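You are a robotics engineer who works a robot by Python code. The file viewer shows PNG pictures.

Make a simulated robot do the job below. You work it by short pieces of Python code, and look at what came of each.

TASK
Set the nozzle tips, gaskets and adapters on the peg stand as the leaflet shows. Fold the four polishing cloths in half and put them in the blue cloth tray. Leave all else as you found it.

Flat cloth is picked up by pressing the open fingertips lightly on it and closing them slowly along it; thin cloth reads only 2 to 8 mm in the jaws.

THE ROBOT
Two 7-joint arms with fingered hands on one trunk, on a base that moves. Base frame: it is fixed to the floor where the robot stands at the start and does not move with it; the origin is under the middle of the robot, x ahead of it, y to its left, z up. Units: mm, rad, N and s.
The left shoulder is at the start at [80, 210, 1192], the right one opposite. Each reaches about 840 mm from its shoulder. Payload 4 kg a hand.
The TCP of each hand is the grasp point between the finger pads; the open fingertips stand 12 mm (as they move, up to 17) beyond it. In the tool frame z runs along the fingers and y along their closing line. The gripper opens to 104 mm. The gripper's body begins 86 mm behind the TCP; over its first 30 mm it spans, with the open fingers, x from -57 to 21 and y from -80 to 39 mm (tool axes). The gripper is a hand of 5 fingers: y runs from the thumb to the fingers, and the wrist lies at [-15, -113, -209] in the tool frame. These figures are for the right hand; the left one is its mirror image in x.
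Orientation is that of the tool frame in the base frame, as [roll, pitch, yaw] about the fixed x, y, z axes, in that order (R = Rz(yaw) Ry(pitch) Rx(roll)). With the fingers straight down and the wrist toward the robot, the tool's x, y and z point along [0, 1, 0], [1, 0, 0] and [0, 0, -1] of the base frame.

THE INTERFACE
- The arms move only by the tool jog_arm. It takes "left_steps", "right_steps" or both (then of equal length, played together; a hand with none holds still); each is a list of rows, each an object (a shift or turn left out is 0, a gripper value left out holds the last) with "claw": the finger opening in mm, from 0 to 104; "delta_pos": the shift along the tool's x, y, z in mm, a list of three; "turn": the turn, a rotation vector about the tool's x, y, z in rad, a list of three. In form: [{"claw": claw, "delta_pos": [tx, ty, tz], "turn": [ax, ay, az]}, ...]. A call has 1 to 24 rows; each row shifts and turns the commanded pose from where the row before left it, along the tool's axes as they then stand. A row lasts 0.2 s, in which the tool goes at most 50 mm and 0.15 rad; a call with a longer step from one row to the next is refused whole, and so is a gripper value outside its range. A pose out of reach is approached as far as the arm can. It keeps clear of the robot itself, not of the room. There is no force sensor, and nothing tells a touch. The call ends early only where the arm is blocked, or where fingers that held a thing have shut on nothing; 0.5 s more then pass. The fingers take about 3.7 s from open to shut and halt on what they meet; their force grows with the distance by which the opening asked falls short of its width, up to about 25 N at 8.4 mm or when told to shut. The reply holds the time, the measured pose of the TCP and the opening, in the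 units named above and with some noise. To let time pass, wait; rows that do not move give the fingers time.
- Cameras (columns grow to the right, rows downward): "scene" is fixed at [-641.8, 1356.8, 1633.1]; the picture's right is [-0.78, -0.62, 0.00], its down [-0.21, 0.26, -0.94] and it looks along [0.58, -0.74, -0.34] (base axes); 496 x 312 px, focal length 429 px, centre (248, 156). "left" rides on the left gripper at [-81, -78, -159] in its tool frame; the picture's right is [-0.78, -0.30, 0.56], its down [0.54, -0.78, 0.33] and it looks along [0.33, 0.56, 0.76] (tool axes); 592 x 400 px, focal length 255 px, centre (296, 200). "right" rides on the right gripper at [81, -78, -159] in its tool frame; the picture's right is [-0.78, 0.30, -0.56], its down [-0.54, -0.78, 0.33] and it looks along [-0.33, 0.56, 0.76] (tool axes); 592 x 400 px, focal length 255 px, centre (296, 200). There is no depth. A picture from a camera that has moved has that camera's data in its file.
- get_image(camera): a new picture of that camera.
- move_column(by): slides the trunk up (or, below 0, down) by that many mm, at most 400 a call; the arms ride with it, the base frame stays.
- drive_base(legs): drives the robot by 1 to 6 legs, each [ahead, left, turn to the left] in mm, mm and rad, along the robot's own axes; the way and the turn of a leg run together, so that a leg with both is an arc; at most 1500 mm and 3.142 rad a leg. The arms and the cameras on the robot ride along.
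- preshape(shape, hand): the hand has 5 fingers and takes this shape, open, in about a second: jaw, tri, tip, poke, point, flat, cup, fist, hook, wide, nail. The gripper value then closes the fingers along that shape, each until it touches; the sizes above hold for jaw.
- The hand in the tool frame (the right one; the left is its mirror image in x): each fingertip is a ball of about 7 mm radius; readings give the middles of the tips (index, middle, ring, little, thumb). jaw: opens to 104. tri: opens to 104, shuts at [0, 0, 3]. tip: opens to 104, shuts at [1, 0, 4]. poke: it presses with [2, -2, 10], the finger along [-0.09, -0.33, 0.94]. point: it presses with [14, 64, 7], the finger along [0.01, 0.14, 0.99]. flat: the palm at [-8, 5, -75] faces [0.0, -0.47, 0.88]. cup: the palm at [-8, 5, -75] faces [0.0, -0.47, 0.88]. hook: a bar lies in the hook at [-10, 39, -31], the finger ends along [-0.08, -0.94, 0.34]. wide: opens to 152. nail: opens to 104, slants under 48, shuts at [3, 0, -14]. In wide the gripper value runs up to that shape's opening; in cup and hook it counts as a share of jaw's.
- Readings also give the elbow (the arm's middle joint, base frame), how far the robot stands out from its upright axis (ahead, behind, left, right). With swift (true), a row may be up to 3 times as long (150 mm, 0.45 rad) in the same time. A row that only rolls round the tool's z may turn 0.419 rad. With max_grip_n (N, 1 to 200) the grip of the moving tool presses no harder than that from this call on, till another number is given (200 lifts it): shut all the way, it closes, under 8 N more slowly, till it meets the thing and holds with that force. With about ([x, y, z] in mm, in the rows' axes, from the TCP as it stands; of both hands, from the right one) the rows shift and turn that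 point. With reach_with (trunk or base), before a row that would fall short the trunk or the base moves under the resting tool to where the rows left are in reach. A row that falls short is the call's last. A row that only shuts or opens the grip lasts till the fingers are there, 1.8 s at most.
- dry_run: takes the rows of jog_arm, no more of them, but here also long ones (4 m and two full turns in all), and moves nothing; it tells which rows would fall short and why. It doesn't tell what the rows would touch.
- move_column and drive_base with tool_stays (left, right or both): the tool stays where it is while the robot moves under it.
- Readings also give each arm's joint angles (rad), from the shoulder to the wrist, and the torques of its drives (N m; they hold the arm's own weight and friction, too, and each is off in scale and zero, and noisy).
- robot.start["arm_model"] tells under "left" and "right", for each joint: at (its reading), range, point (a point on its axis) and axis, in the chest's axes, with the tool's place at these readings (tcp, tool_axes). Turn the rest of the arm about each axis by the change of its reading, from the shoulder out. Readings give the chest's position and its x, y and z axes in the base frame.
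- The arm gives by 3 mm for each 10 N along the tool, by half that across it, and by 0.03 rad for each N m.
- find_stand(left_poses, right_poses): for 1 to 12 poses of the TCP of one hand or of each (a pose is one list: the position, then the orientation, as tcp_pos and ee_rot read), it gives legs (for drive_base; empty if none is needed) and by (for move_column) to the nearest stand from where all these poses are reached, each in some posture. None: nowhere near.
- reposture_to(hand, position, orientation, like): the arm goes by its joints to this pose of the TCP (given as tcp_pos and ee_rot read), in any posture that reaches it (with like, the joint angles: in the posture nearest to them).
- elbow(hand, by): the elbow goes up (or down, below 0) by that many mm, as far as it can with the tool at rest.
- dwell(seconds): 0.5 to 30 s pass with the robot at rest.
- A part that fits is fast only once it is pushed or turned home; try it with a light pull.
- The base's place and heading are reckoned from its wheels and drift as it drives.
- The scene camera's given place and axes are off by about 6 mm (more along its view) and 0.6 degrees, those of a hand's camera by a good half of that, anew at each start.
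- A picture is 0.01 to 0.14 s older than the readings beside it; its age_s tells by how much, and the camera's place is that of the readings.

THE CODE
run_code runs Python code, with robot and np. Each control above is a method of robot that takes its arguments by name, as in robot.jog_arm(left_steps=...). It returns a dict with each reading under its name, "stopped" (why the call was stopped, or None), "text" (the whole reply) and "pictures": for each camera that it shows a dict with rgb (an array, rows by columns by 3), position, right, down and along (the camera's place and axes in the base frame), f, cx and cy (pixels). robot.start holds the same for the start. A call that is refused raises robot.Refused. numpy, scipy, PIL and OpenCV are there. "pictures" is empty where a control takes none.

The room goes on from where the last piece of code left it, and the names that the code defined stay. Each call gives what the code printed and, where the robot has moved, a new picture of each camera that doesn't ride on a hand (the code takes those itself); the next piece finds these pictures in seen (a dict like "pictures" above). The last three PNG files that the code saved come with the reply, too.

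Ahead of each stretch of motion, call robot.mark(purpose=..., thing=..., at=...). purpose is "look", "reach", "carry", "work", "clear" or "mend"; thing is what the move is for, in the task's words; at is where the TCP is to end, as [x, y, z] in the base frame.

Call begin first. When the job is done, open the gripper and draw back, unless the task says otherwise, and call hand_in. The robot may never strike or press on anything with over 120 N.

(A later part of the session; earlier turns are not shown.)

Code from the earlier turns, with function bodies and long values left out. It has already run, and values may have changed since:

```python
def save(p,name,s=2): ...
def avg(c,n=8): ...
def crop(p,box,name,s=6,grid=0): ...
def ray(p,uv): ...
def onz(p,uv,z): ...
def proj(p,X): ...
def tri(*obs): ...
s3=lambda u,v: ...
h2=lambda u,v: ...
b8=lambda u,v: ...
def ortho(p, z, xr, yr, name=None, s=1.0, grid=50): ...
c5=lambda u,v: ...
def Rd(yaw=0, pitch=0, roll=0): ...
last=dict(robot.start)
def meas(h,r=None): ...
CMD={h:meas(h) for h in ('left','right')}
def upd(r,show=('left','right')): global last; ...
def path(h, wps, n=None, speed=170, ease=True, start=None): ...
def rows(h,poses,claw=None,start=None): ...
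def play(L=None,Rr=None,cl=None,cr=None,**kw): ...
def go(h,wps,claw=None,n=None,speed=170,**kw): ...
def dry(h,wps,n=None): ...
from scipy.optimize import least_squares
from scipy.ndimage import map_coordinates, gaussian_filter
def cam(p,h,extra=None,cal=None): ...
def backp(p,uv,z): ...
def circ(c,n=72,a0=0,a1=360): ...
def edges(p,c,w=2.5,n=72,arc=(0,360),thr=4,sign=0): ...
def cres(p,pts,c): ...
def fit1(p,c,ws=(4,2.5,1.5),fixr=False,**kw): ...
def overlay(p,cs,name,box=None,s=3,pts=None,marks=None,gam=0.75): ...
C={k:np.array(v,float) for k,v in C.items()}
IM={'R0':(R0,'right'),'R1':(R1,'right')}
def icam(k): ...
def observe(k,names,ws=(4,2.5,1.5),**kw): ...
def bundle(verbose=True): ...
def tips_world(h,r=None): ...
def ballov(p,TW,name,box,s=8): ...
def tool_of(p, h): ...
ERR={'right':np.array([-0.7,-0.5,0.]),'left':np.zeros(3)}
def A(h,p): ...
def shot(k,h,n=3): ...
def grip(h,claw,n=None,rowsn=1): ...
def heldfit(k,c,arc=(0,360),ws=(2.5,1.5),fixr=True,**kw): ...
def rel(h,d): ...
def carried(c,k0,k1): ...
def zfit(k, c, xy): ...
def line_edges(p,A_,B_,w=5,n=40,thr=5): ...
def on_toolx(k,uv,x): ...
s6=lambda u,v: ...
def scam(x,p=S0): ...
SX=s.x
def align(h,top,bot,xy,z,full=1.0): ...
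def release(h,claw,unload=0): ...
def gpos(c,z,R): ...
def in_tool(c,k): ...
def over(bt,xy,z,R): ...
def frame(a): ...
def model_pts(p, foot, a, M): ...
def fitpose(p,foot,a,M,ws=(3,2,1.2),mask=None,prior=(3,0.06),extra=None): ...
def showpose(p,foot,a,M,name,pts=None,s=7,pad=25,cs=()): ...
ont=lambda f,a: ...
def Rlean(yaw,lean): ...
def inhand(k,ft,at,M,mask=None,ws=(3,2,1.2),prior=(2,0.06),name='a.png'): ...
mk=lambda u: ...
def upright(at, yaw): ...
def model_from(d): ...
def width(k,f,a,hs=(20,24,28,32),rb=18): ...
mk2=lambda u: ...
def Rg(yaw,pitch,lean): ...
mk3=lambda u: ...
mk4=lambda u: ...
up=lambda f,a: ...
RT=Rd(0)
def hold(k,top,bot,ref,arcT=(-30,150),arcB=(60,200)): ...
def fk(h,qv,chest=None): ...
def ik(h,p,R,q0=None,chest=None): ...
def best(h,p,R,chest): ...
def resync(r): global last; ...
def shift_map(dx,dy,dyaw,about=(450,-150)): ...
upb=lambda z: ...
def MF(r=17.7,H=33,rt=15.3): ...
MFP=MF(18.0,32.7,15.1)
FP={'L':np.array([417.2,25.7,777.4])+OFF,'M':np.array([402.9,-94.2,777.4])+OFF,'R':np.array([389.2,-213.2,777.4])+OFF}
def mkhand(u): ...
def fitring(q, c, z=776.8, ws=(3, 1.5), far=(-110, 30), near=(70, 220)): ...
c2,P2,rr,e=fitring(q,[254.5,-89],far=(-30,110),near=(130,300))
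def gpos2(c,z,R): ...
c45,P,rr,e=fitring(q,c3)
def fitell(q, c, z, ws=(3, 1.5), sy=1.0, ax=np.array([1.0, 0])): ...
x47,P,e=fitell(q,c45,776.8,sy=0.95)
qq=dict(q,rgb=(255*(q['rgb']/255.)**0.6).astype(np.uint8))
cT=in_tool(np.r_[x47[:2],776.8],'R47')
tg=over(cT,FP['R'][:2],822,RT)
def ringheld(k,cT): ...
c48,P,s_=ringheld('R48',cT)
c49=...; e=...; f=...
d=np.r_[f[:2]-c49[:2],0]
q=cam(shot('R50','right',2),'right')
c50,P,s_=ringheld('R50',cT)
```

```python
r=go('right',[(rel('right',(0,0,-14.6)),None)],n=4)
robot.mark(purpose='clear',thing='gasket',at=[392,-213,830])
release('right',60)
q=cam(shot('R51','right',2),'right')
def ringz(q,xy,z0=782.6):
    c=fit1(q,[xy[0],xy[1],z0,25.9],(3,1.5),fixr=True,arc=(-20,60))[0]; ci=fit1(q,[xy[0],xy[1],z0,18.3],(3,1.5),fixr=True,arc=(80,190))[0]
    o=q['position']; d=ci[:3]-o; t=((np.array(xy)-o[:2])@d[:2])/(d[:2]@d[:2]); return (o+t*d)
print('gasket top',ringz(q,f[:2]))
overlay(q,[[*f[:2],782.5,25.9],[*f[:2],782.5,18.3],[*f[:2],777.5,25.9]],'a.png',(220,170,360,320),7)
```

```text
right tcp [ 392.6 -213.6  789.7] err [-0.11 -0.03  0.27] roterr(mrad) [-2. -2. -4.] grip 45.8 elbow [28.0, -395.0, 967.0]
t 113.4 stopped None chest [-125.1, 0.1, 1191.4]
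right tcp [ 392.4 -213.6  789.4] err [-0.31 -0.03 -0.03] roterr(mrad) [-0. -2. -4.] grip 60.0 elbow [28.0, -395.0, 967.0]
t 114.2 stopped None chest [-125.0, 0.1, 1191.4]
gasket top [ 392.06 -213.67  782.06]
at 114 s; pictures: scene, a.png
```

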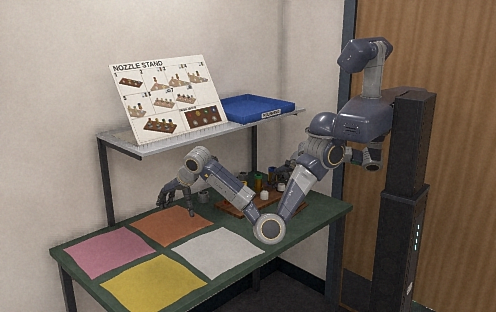

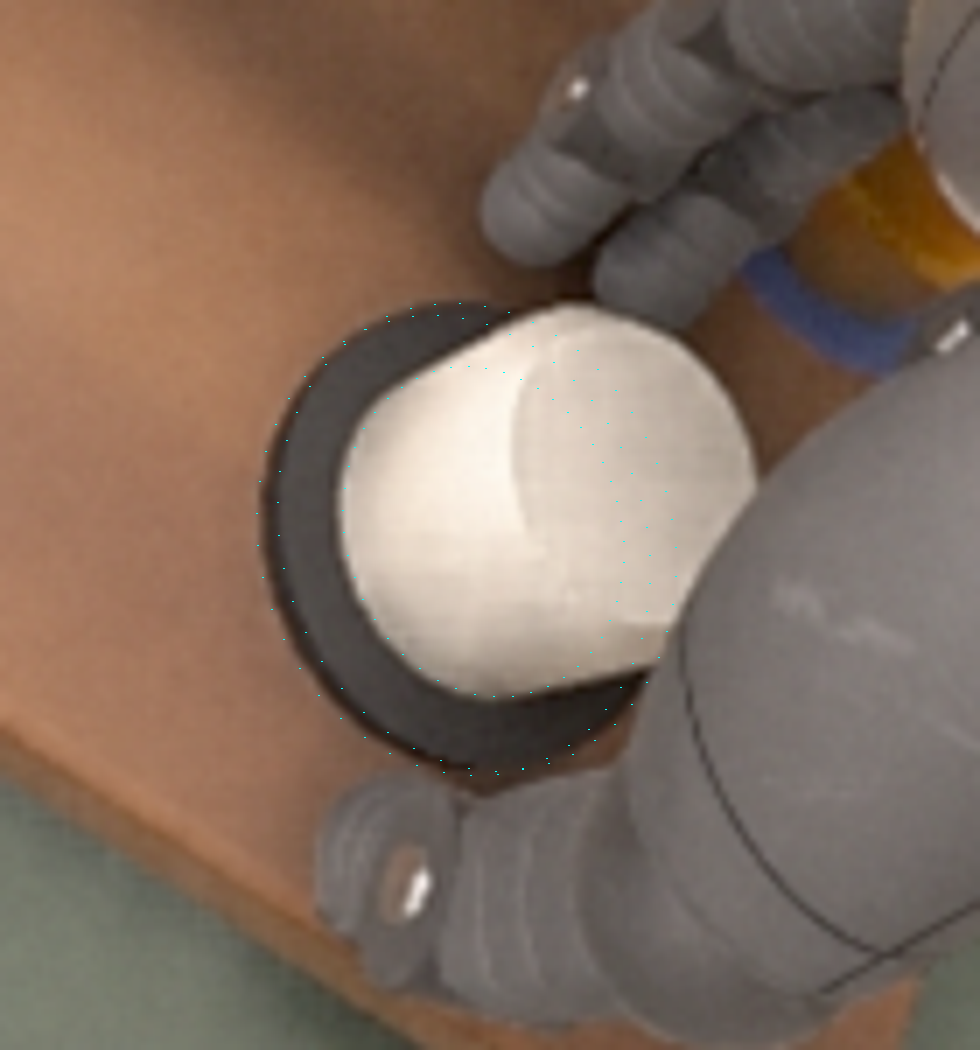

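```python
FP['R'][:2]=f[:2]
def fetch_gasket(c,tag,Rh):
    g=gpos2(c,774.2,Rh); p0=CMD['right'][0]
    robot.mark(purpose='reach',thing='gasket',at=g.round().tolist())
    mid=(p0+g)/2; mid[2]=832
    r=go('right',[(p0+[0,0,34],None),(mid,Rh),(A('right',g+[2,0,24]),Rh),(A('right',g),Rh)],claw=62,speed=140)
    q=cam(shot(tag+'a','right',2),'right'); cc,P,rr,e=fitring(q,c); it=in_tool(cc,tag+'a'); print(cc,rr,e,'in tool',it)
    if abs(it[0])>1.3 or abs(it[1]-0.3)>1.6 or abs(it[2]-1)>1.2: overlay(q,[cc],'a.png',(220,170,360,320),7,P); return None
    grip('right',46,5)
    q=cam(shot(tag+'b','right',2),'right'); TR=tool_of(IM[tag+'b'][0],'right')[1]; x,P,e=fitell(q,cc,776.8,sy=0.95,ax=TR[:2,1]/np.linalg.norm(TR[:2,1])); cT=in_tool(np.r_[x[:2],776.8],tag+'b'); print(x,e,cT)
    return cT
def carry_gasket(cT,nm,tag,Rh):
    tg=over(cT,FP[nm][:2],821.5,Rh); p0=CMD['right'][0]
    robot.mark(purpose='carry',thing='gasket',at=[*tg[:2].round(),789])
    w=lambda s,z:(np.r_[p0[:2]*(1-s)+tg[:2]*s,z],Rh)
    r=go('right',[w(0.02,794),w(0.25,818),w(0.65,828),(A('right',tg),Rh)],speed=100)
    q=cam(shot(tag+'c','right',3),'right'); c,P,s_=ringheld(tag+'c',cT)
    f,a,P2,e=fitpose(q,FP[nm],[0,0,1.],MFP,extra=upb(777.4),ws=(3,2,1.2),prior=(3,.1),mask=lambda u:np.linalg.norm(backp(q,u,c[2]-2)[0][:2]-c[:2])<29 or mkhand(u)); print('peg',f,e,FP[nm])
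    showpose(q,f,a,MFP,'a.png',np.vstack([P,P2]),7,40,cs=[np.r_[c,18.5]])
    return c,f
ERR['right']=np.array([-0.1,0.3,0.4])
cT=fetch_gasket(c2,'G2',RT)
if cT is not None:
    ERR['right']=np.array([-0.1,0,0.3]); cM,fM=carry_gasket(cT,'M','G2',RT)
```

```text
right tcp [253.1 -89.8 777.3] err [-0.23  0.02  0.1 ] roterr(mrad) [-2. -2. -2.] grip 61.8 elbow [-2.0, -367.0, 939.0]
t 116.6 stopped None chest [-125.4, 0.4, 1191.7]
[253.27 -88.92 776.8   25.5 ] [26.07 18.51] 0.16492487601156927 in tool [0.94 0.33 0.53]
right tcp [253.1 -89.6 777.7] err [-0.23  0.22  0.5 ] roterr(mrad) [ 0.  0. -2.] grip 43.2 elbow [-2.0, -367.0, 939.0]
t 117.9 stopped None chest [-125.4, 0.4, 1191.7]
[[8.5, 28.2, 3.4], [-7.9, 28.3, 3.1], [-24.2, -7.7, -60.4], [-36.0, -8.2, -65.5], [-0.7, -27.4, 1.0]]
[251.64 -88.65   1.  ] 0.3281994619411024 [ 0.89 -1.26  0.91]
right tcp [407.5 -94.6 822.8] err [0.24 0.39 0.69] roterr(mrad) [-2.  0. -2.] grip 44.1 elbow [101.0, -331.0, 961.0]
t 120.3 stopped None chest [-124.8, 0.5, 1192.0]
G2c ring [406.27 -93.68   1.  ] 821.8 d [ 0.11 -0.09] res 0.89
peg [406.09 -94.29 777.41] 0.08615499468421424 [405.9 -94.1 777.4]
at 120 s; pictures: scene, a.png
```

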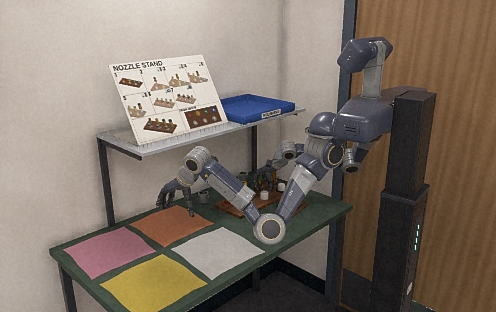

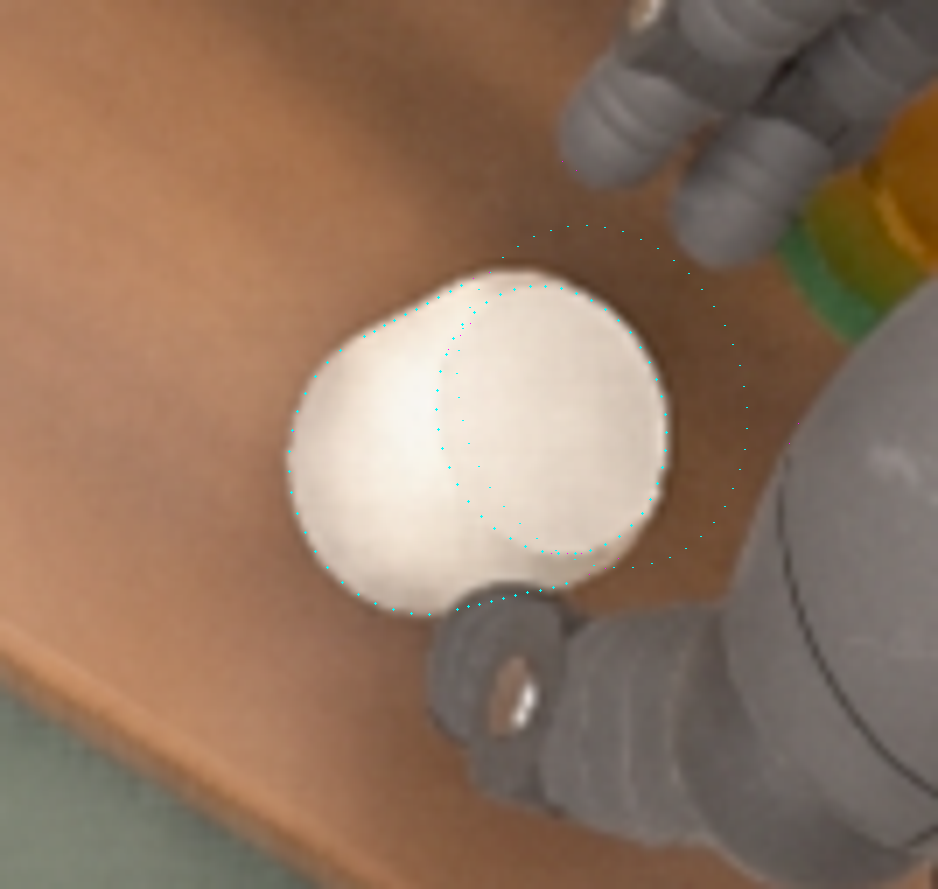

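```python
for k,n in (('G2b','a.png'),):
    q=cam(IM[k][0],'right'); overlay(q,[],n,(200,160,370,330),6,gam=0.6)
save(IM['G2c'][0],'b.png',2)
S=avg('scene',8); sc=scam(SX,S); overlay(sc,[C['g1o'],c2],'c.png',(235,170,330,235),12,gam=0.6)
```

```text
at 120 s; pictures: a.png, b.png, c.png
```

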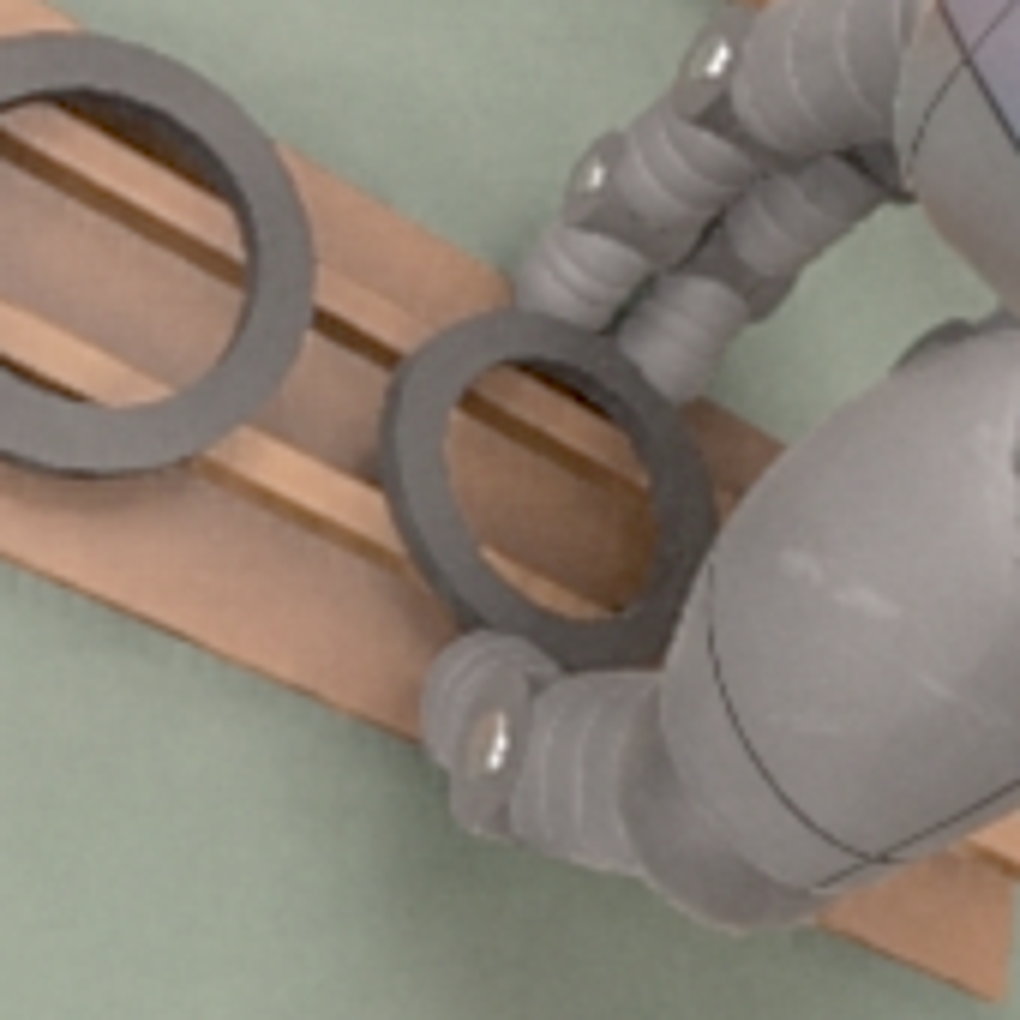

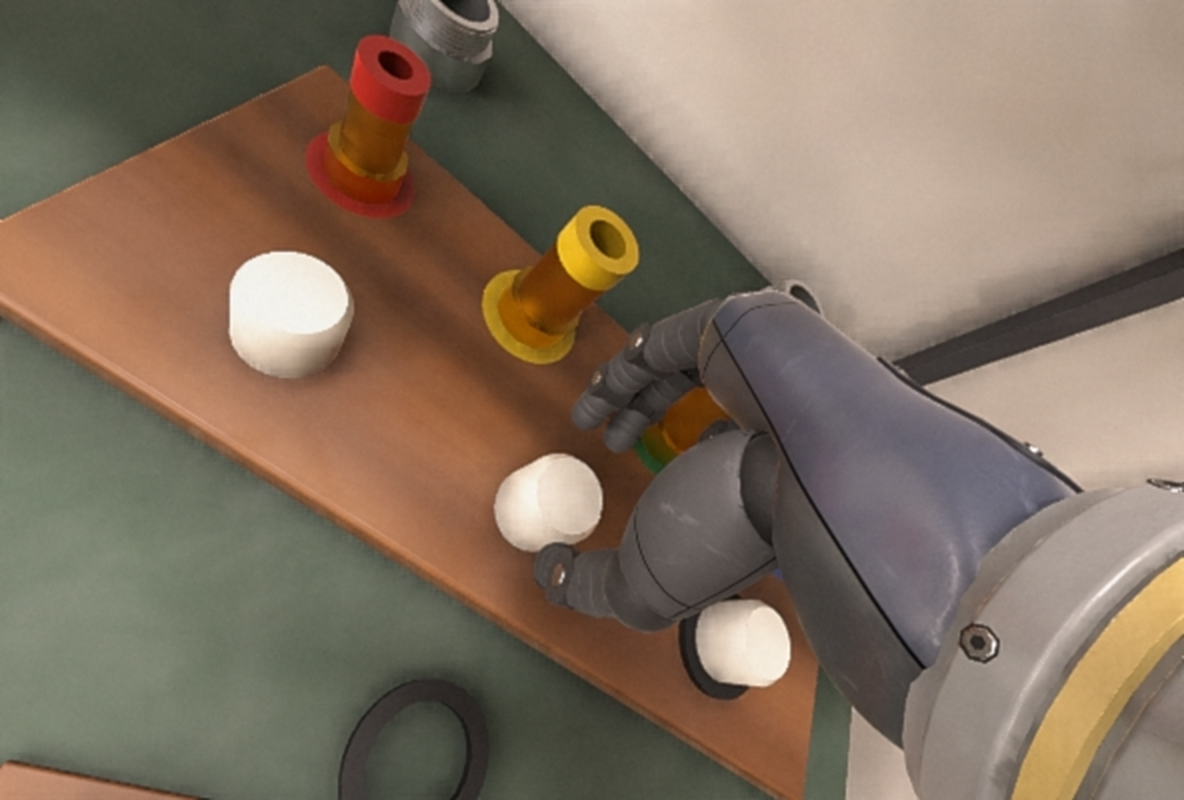

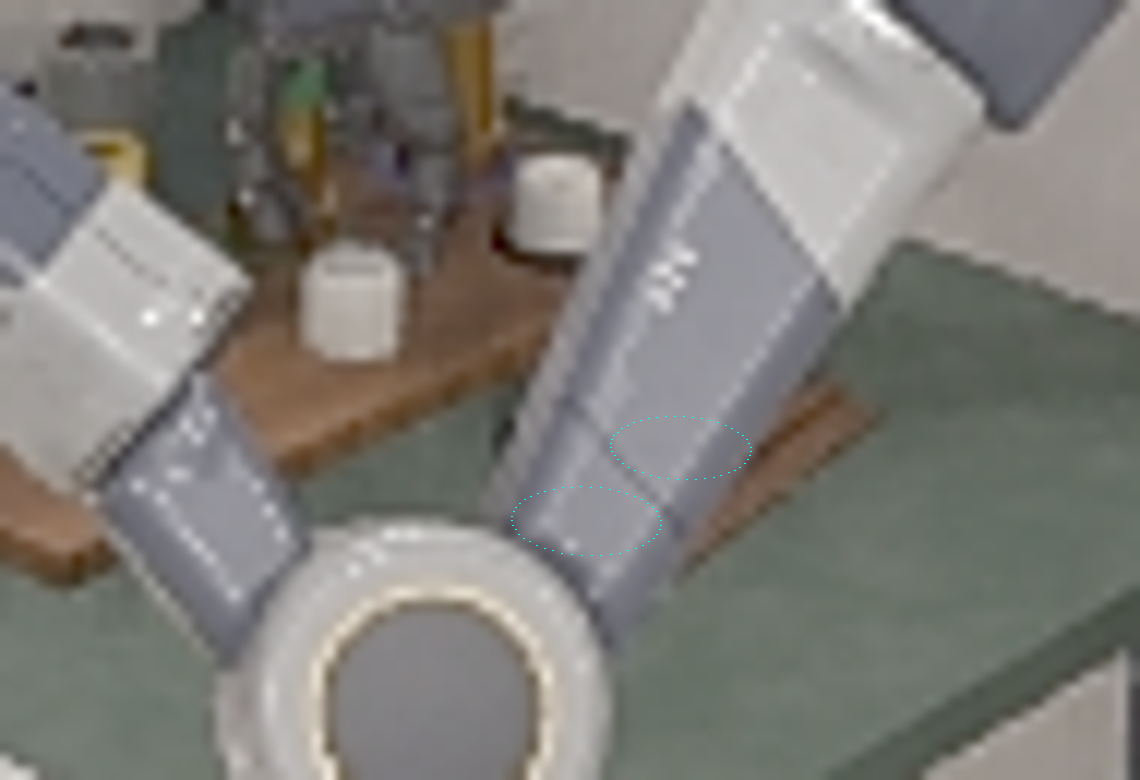

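```python
FP['M'][:2]=fM[:2]
q=cam(shot('G2d','right',4),'right'); c0=backp(q,h2(415,765),765)[0]
o=fit1(q,np.r_[c0,25.9],(5,3,1.5),arc=(-100,100)); print(o[0],o[2]); cg=o[0]
overlay(q,[cg,np.r_[cg[:3],18.5]],'a.png',(140,310,280,400),7,o[1])
RN=Rd(70); u=RN[:,1]; band=np.r_[cg[:2],0]+22.2*u
for z in (830,770):
    print(best('right',(band[0],band[1],z),RN,np.array(last['chest position'])))
dry('right',[((band[0]+10,band[1],828),Rd(50)),((band[0],band[1],770),RN),((263,-108,785),RN)],n=18)
```

```text
[307.81 -94.21 765.    26.82] 0.31307710262887445
(np.float64(0.0029310707449568705), np.float64(0.8353221326594875), array([ 0.87,  0.79, -1.46,  1.68,  1.13, -1.17, -0.57]), array([  73.51, -383.82,  978.5 ]))
(np.float64(0.0034458161002495105), np.float64(0.9554022319820494), array([ 0.9 ,  0.7 , -1.54,  1.55,  1.09, -1.05, -0.69]), array([  56.88, -373.21,  962.03]))
every row is in reach
right fingertips at the last pose, as now bent (base frame): [[265.0, -76.0, 781.0], [281.0, -82.0, 781.0], [283.0, -122.0, 840.0], [294.0, -128.0, 847.0], [253.0, -137.0, 782.0]]
at 120 s; pictures: scene, a.png
```

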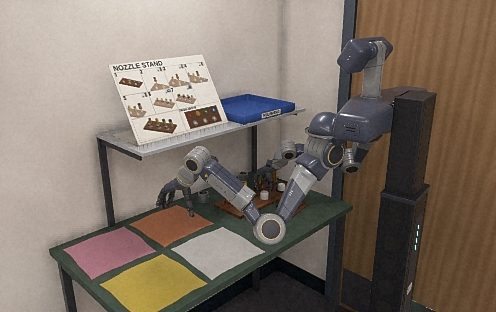

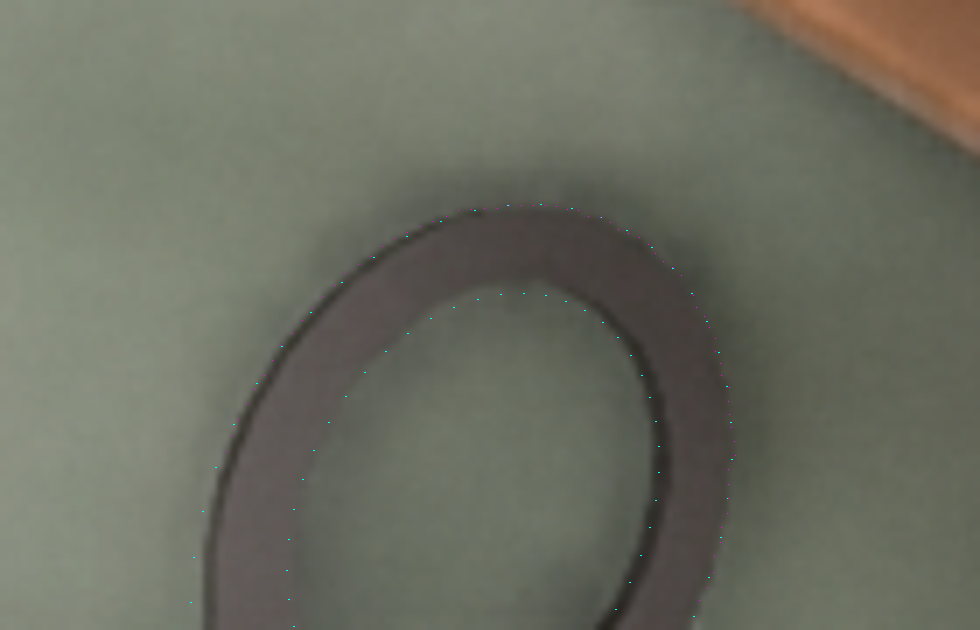

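```python
robot.mark(purpose='mend',thing='gasket',at=[316,-73,765])
ERR['right']=np.zeros(3)
r=go('right',[((400,-93,836),Rd(6)),((345,-80,836),Rd(48)),((316,-73,818),RN)],n=11)
r=robot.preshape(shape='nail',hand='right'); upd(r,['right']); print(r['right_fingertips'])
r=go('right',[((316,-73,795),RN)],claw=18,n=15); print(r['right_fingertips'])
p=shot('G2e','right',3); q=cam(p,'right')
c5,P,rr,e=fitring(q,[308.7,-94.5],z=765,far=(-40,100),near=(140,290)); print(c5,rr,e)
overlay(q,[c5,np.r_[c5[:3],18.5]],'a.png',(190,160,380,340),6,P,marks=tips_world('right')[[0,4]])
print(r['text'])
```

```text
right tcp [315.6 -72.8 818.6] err [-0.4  0.2  0.6] roterr(mrad) [-2. -1.  0.] grip 44.1 elbow [81.1, -400.0, 997.0]
t 122.8 stopped None chest [-124.9, 0.2, 1192.1]
right tcp [315.8 -72.8 818.7] err [-0.2  0.2  0.7] roterr(mrad) [-1.  1. -2.] grip 91.6 elbow [81.1, -400.0, 997.0]
t 123.7 stopped None chest [-124.9, 0.3, 1192.1]
[[0.9, 57.3, 3.2], [-9.5, -3.6, -45.3], [-24.0, -7.5, -55.0], [-35.6, -8.9, -62.3], [0.8, -57.3, 2.5]]
right tcp [316.5 -73.1 795.3] err [ 0.5 -0.1  0.3] roterr(mrad) [-1.  1. -2.] grip 17.4 elbow [75.0, -395.0, 988.0]
t 129.1 stopped None chest [-125.0, 0.3, 1192.1]
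[[2.3, 16.6, -12.6], [-9.2, -3.8, -46.7], [-25.2, -7.3, -56.2], [-37.0, -7.1, -61.4], [2.4, -17.1, -15.2]]
[308.83 -94.68 765.    25.5 ] [25.49 18.5 ] 0.30409164069537287
time_s: 129.1
left_tcp_pos: [348.0, 476.4, 968.4]
left_ee_rot: [-3.14, 0.002, 1.573]
left_grip_width: 103.8
left_shape: jaw
left_fingertips: [[-6.0, 58.0, 2.8], [10.9, 59.4, 3.8], [27.7, 59.6, -0.2], [43.2, 56.8, -18.7], [0.0, -59.2, 2.7]]
left_joint angles: [1.218, 0.86, -0.637, 1.566, 0.826, -1.609, -0.295]
left_joint torques: [0.95, 11.29, 3.98, 4.44, 0.17, 0.95, -0.04]
left_elbow: [15.0, 417.0, 984.0]
right_tcp_pos: [316.5, -73.1, 795.3]
right_ee_rot: [-3.14, 0.0, 2.791]
right_grip_width: 17.4
right_shape: nail
right_fingertips: [[2.3, 16.6, -12.6], [-9.2, -3.8, -46.7], [-25.2, -7.3, -56.2], [-37.0, -7.1, -61.4], [2.4, -17.1, -15.2]]
right_joint angles: [0.897, 0.822, -1.597, 1.616, 1.161, -1.023, -0.59]
right_joint torques: [-0.24, 5.05, 5.04, 2.59, 0.46, 0.42, 0.05]
right_elbow: [75.0, -395.0, 988.0]
right joints allow a turn about the tool's z of: [2.269, -2.618]
trunk travel left (down, up): [-567.0, 273.0]
robot x, y, heading: [-125.2, 1.2, -0.0]
stands out: [550.0, 270.0, 540.0, 470.0]
chest position: [-125.0, 0.3, 1192.1]
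chest axes: [[1.0, 0.0015, -0.0022], [-0.0015, 1.0, -0.0007], [0.0022, 0.0007, 1.0]]
at 129 s; pictures: scene, a.png
```

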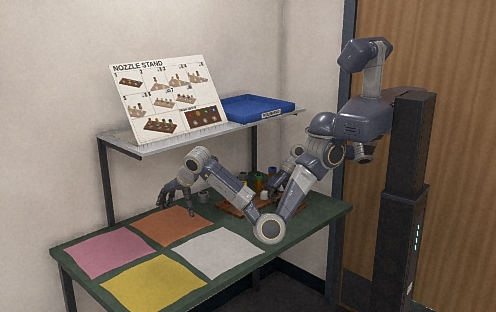

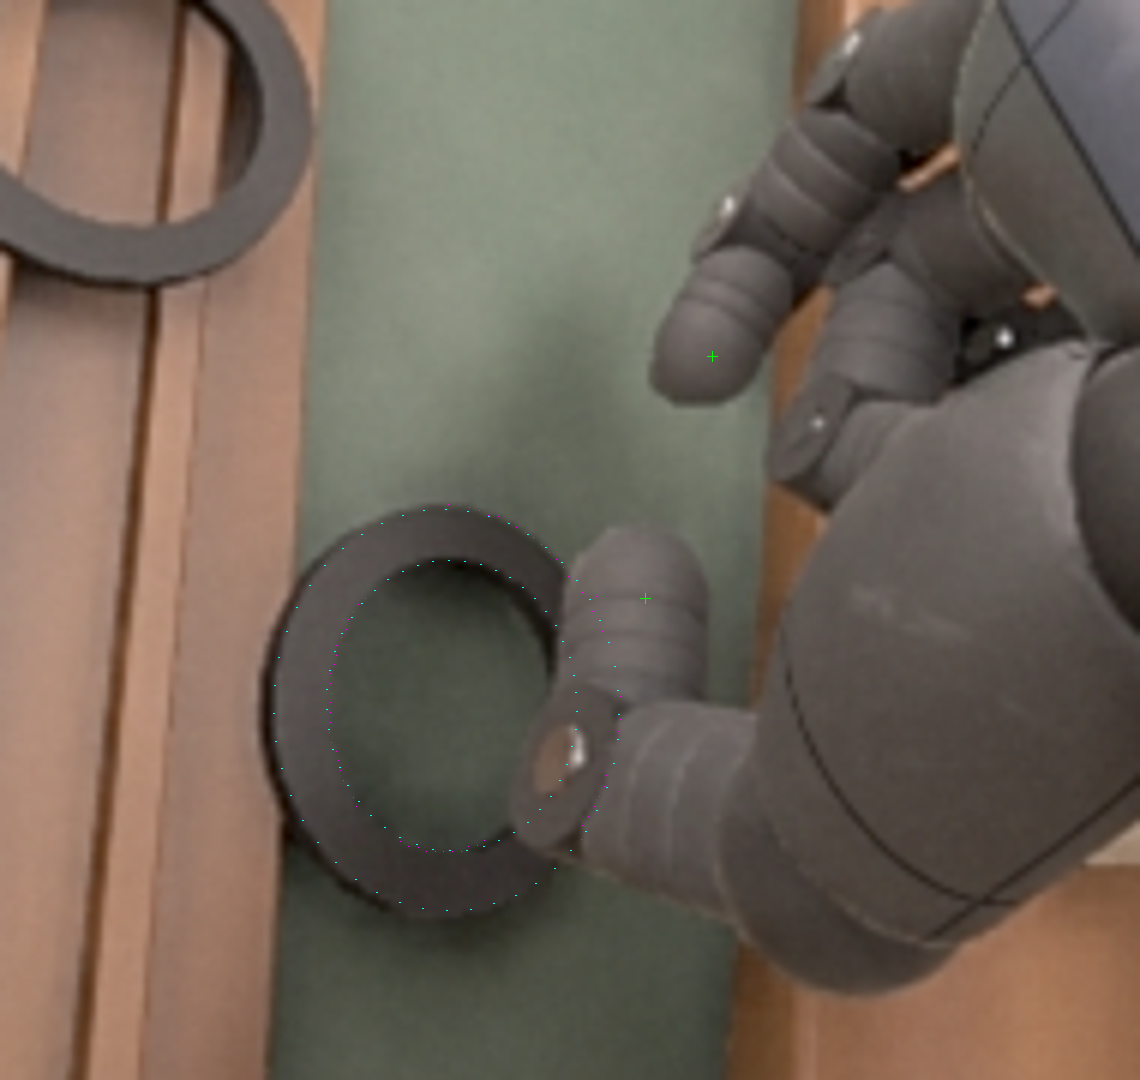

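```python
band=np.r_[c5[:2],0]+22.1*RN[:,1]; ERR['right']=np.array([0.3,-0.1,0.3])
g=band-RN@np.array([2.35,-0.25,0]); g[2]=752.5
r=go('right',[(A('right',g+[0,0,20]),RN),(A('right',g),RN)],n=6); print(r['right_fingertips'],tips_world('right')[[0,4]])
p=shot('G2f','right',2); q=cam(p,'right'); overlay(q,[c5,np.r_[c5[:3],18.5]],'a.png',(220,170,380,340),6,marks=tips_world('right')[[0,4]])
```

```text
right tcp [318.3 -73.7 753.1] err [-0.09  0.68  0.9 ] roterr(mrad) [-2. -1. -2.] grip 17.4 elbow [68.0, -386.0, 977.0]
t 130.5 stopped None chest [-125.1, 0.5, 1192.1]
[[2.3, 16.6, -12.6], [-9.2, -3.8, -46.7], [-25.2, -7.3, -56.2], [-37.0, -7.1, -61.4], [2.4, -17.1, -15.2]] [[321.82 -57.29 765.67]
 [310.15 -88.9  768.32]]
at 131 s; pictures: scene, a.png
```

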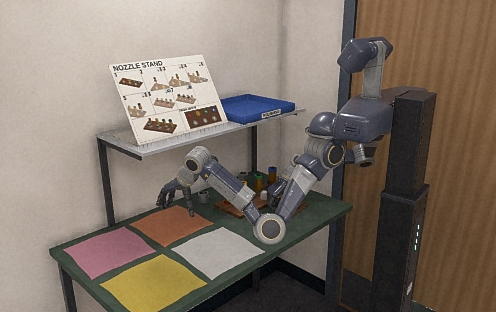

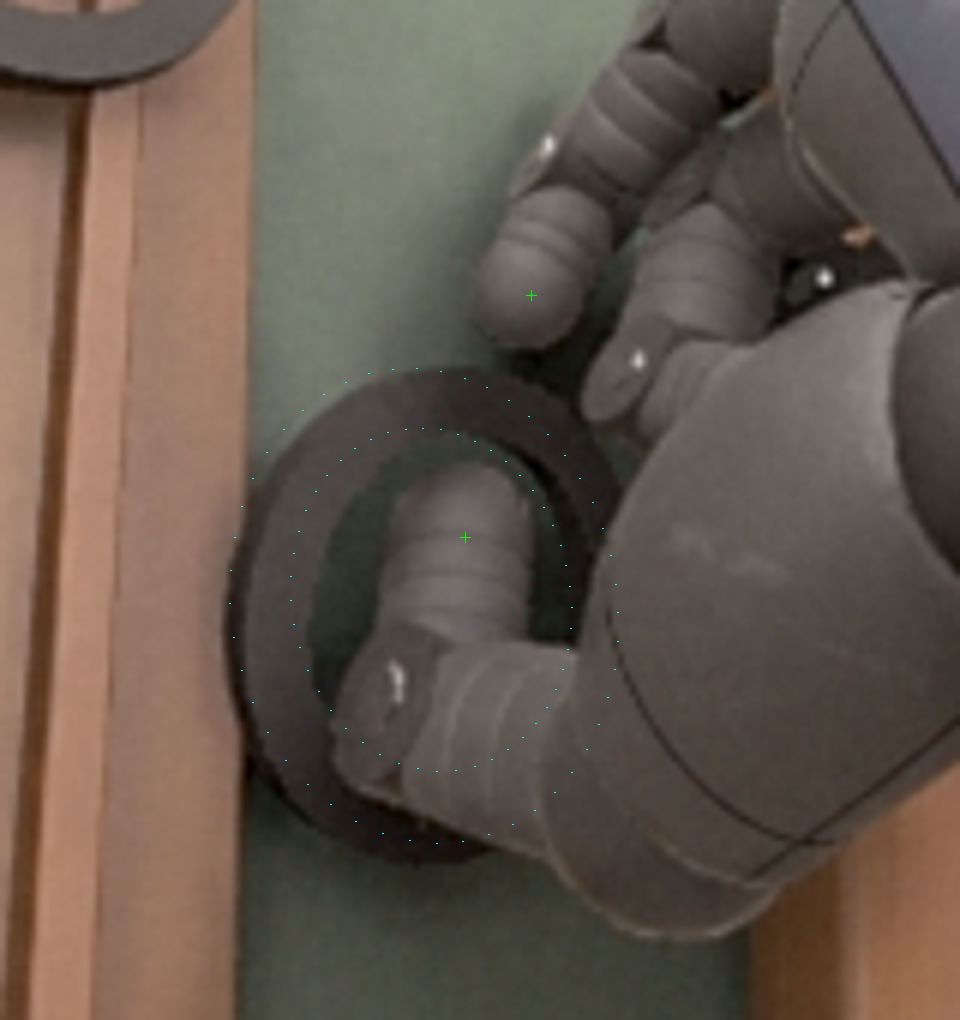

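```python
r=go('right',[(rel('right',(0.5,0,-2)),None)],n=1)
r=grip('right',0,5)
p=shot('G2g','right',2); overlay(cam(p,'right'),[],'b.png',(220,170,380,340),5,gam=0.6)
r=play(None,[(rel('right',(0,0,8*k)),RN) for k in (1,2,3)]); print(r['right_fingertips'])
p=shot('G2h','right',3); overlay(cam(p,'right'),[],'a.png',(220,170,380,340),6,gam=0.6,marks=tips_world('right')[[0,4]])
```

```text
right tcp [318.6 -73.4 752.2] err [-0.29  0.98  2.  ] roterr(mrad) [-2. -1. -2.] grip 17.7 elbow [68.0, -386.0, 977.0]
t 131.0 stopped None chest [-125.3, 0.5, 1192.1]
right tcp [319.3 -72.9 752.2] err [0.41 1.48 2.  ] roterr(mrad) [ 1. -2. -4.] grip 3.8 elbow [68.0, -386.0, 977.0]
t 132.7 stopped None chest [-125.1, 0.7, 1192.1]
[[3.8, 7.7, -13.7], [-9.3, -4.3, -51.9], [-25.6, -6.7, -60.5], [-35.6, -7.8, -65.7], [2.1, -9.0, -15.6]]
right tcp [318.8 -73.5 774.3] err [-0.09  0.88  0.1 ] roterr(mrad) [-2. -1. -2.] grip 3.2 elbow [72.0, -390.0, 983.0]
t 133.8 stopped None chest [-124.9, 0.3, 1192.0]
[[3.8, 7.7, -13.7], [-8.6, -3.4, -56.5], [-25.4, -5.4, -64.3], [-37.7, -6.3, -69.0], [2.1, -9.0, -15.6]]
at 134 s; pictures: scene, b.png, a.png
```

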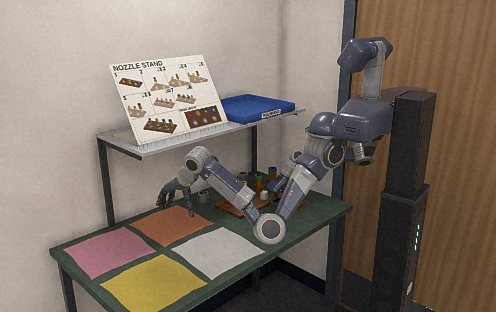

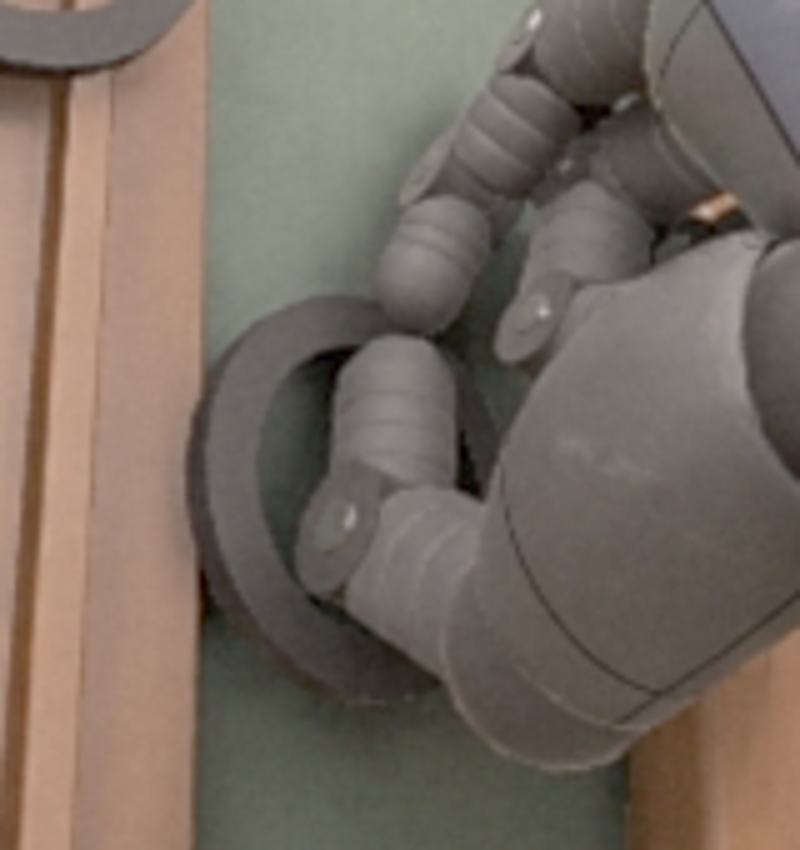

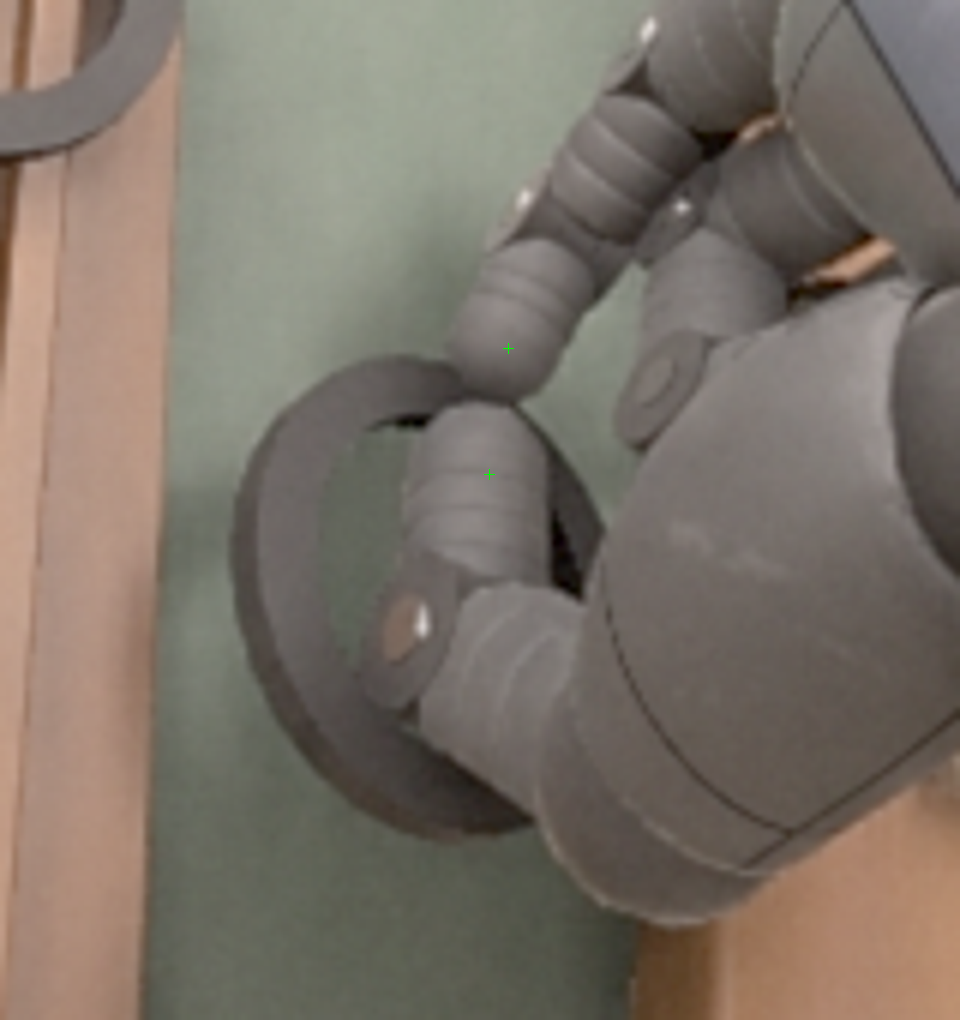

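```python
robot.mark(purpose='mend',thing='gasket',at=[265,-107,765])
r=go('right',[((290,-91,777),RN),((266,-106.5,773),RN),((264.8,-107.6,765),RN)],n=7)
p=shot('G2i','right',2); overlay(cam(p,'right'),[],'b.png',(200,150,380,350),5,gam=0.6)
release('right',20)
r=go('right',[(rel('right',(0,0,26)),None)],n=4)
p=shot('G2j','right',3); q=cam(p,'right')
c6,P,rr,e=fitring(q,[256,-128],ws=(6,3,1.5),far=(-40,100),near=(140,290)); print(c6,rr,e)
overlay(q,[c6,np.r_[c6[:3],18.5]],'a.png',(200,150,380,350),5,P,gam=0.6)
```

```text
right tcp [ 264.4 -107.6  765.2] err [-0.4  0.   0.2] roterr(mrad) [-1.  1. -2.] grip 2.6 elbow [9.0, -415.0, 978.0]
t 135.6 stopped None chest [-125.1, 0.2, 1191.2]
right tcp [ 264.4 -107.4  765.6] err [-0.4  0.2  0.6] roterr(mrad) [-1.  1. -2.] grip 20.0 elbow [9.0, -414.0, 978.1]
t 137.1 stopped None chest [-125.2, 0.2, 1191.2]
right tcp [ 264.1 -107.4  791.2] err [-0.7  0.2  0.2] roterr(mrad) [-1.  1. -2.] grip 20.0 elbow [14.0, -420.0, 984.0]
t 138.2 stopped None chest [-125.2, 0.2, 1191.2]
[ 256.19 -128.75  776.8    25.5 ] [25.52 18.51] 0.4661947672524972
at 138 s; pictures: scene, b.png, a.png
```

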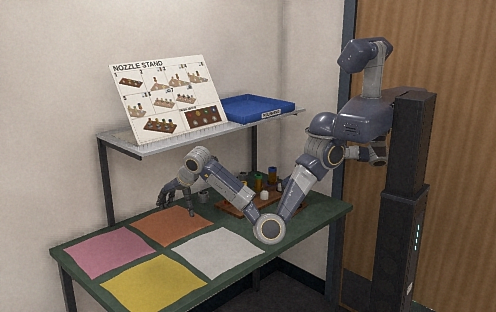

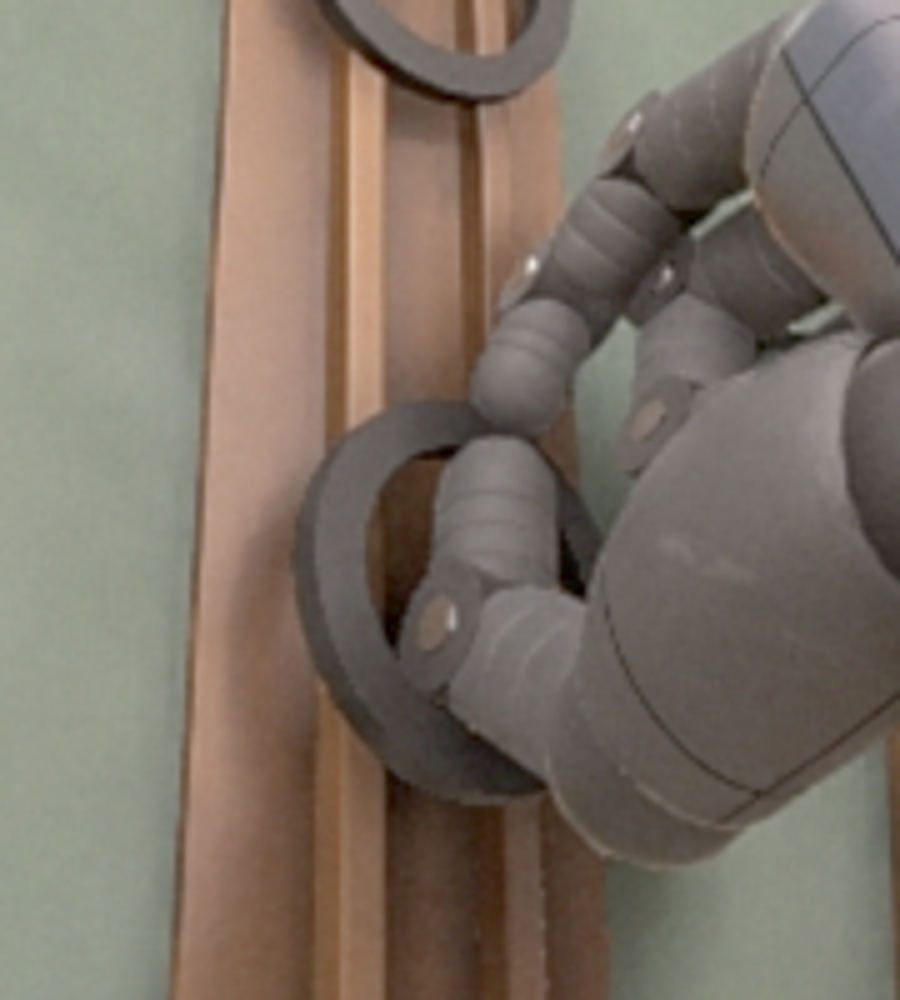

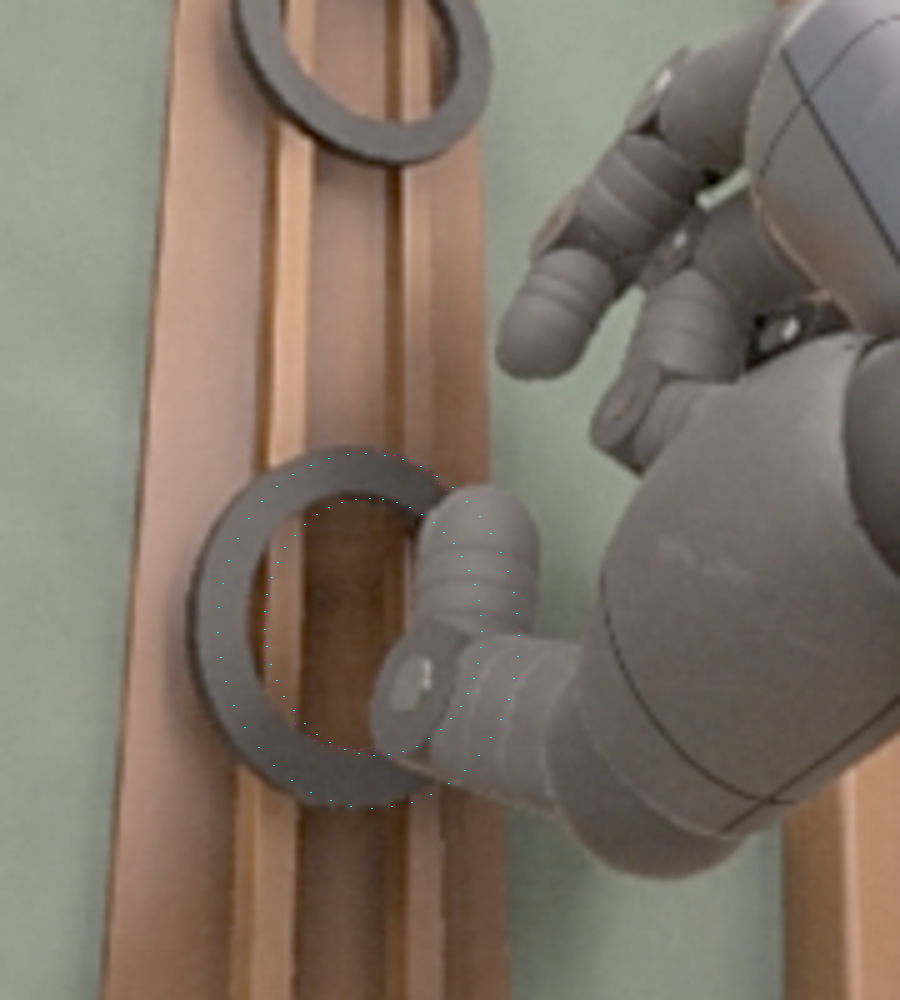

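```python
robot.mark(purpose='reach',thing='gasket',at=[253,-128,778])
r=go('right',[((253,-128,802),RT)],n=11)
r=robot.preshape(shape='tri',hand='right'); upd(r,['right'])
q=cam(shot('G2k','right',2),'right'); c7,P,rr,e=fitring(q,[253.5,-127.5],ws=(4,2.5,1.5)); print(c7,rr,e)
ERR['right']=np.array([-0.3,0.2,0.3])
g=gpos2(c7,773.8,RT)
r=go('right',[(A('right',g),RT)],claw=62,n=8)
q=cam(shot('G2l','right',2),'right'); c8,P,rr,e=fitring(q,c7); it=in_tool(c8,'G2l'); print(c8,rr,e,it,r['right_fingertips'])
overlay(q,[c8,np.r_[c8[:3],18.5]],'a.png',(220,170,360,320),7,P)
```

```text
right tcp [ 253.2 -127.7  802.1] err [0.2 0.3 0.1] roterr(mrad) [-0. -2. -2.] grip 20.0 elbow [-56.0, -358.0, 930.0]
t 140.9 stopped None chest [-125.6, 0.4, 1191.5]
right tcp [ 253.2 -127.7  802. ] err [0.2 0.3 0. ] roterr(mrad) [ 0. -0.  0.] grip 95.4 elbow [-56.0, -358.0, 930.0]
t 141.8 stopped None chest [-125.6, 0.4, 1191.5]
[ 254.11 -128.03  776.8    25.5 ] [25.52 19.15] 0.17649448709393523
right tcp [ 253.8 -127.7  777.1] err [-0.01  0.53  0.2 ] roterr(mrad) [-2. -0.  0.] grip 61.5 elbow [-48.0, -374.0, 940.0]
t 143.8 stopped None chest [-125.6, 0.3, 1191.6]
[ 253.44 -127.32  776.8    25.5 ] [26.07 18.5 ] 0.1813430935306668 [ 0.31 -0.2   0.31] [[9.0, 38.5, 4.1], [-9.2, 37.6, 4.4], [-24.8, -6.6, -56.1], [-36.5, -8.3, -62.5], [0.2, -38.7, 3.2]]
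at 144 s; pictures: scene, a.png
```

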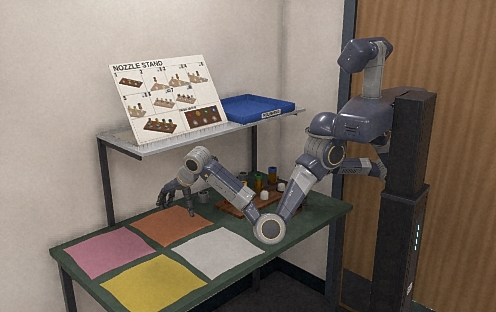

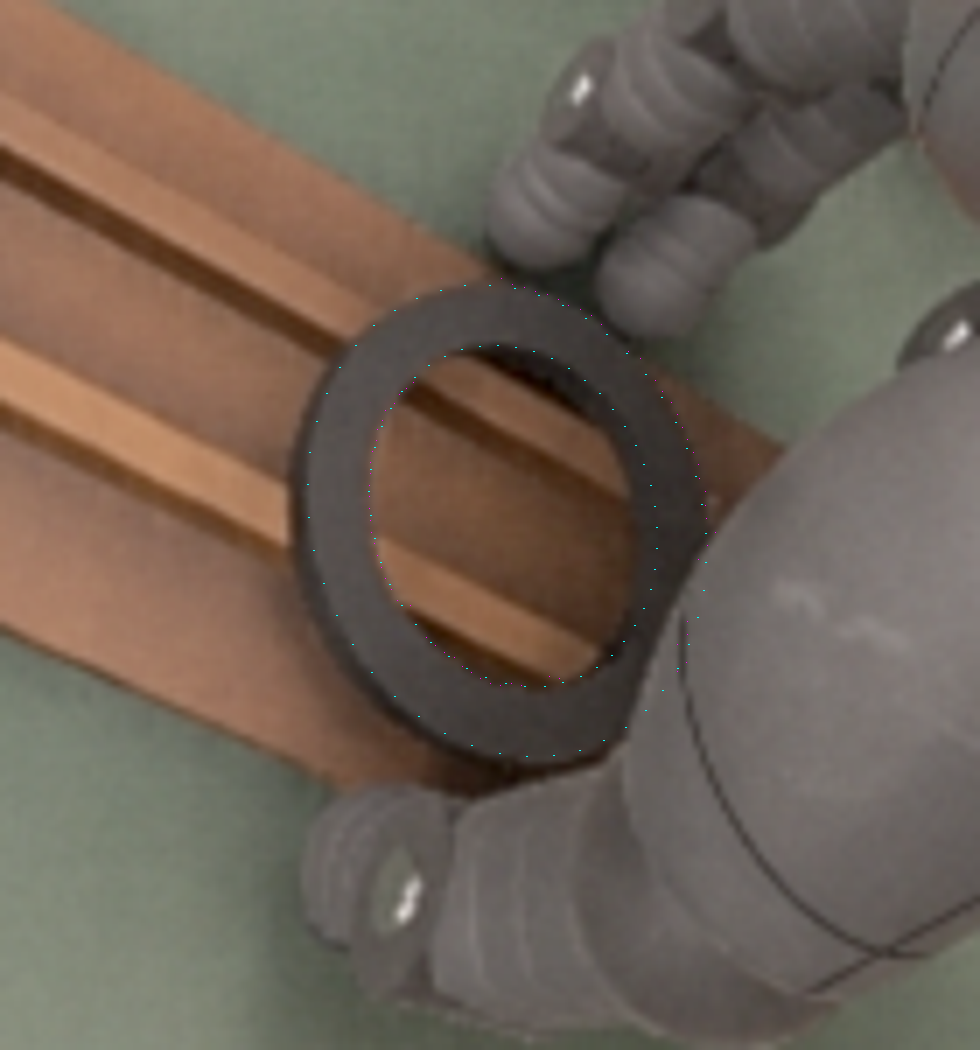

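```python
r=go('right',[(rel('right',(-0.4,0.2,0.6)),None)],n=1)
r=grip('right',0,1.5)
q=cam(shot('G2m','right',2),'right'); x,P,e=fitell(q,c8,776.8,sy=0.95); cT=in_tool(np.r_[x[:2],776.8],'G2m'); print(x,e,cT)
overlay(q,[np.r_[x[:2],776.8,18.5]],'a.png',(220,170,360,320),7,P)
```

```text
right tcp [ 253.8 -127.6  777.1] err [ 0.39  0.43 -0.4 ] roterr(mrad) [ 0. -0.  0.] grip 61.5 elbow [-48.0, -374.0, 940.0]
t 144.1 stopped None chest [-125.5, 0.3, 1191.6]
right tcp [ 253.9 -127.6  777.8] err [0.49 0.43 0.3 ] roterr(mrad) [ 0. -0.  0.] grip 40.6 elbow [-48.0, -374.0, 939.0]
t 145.8 stopped None chest [-125.5, 0.3, 1191.6]
[[9.8, 26.3, 4.4], [-8.6, 24.8, 4.3], [-25.1, -6.2, -57.1], [-35.9, -8.1, -63.9], [-0.6, -31.6, 3.5]]
[ 253.21 -127.41    0.99] 0.24261194530614144 [ 0.12 -0.63  1.06]
at 146 s; pictures: scene, a.png
```

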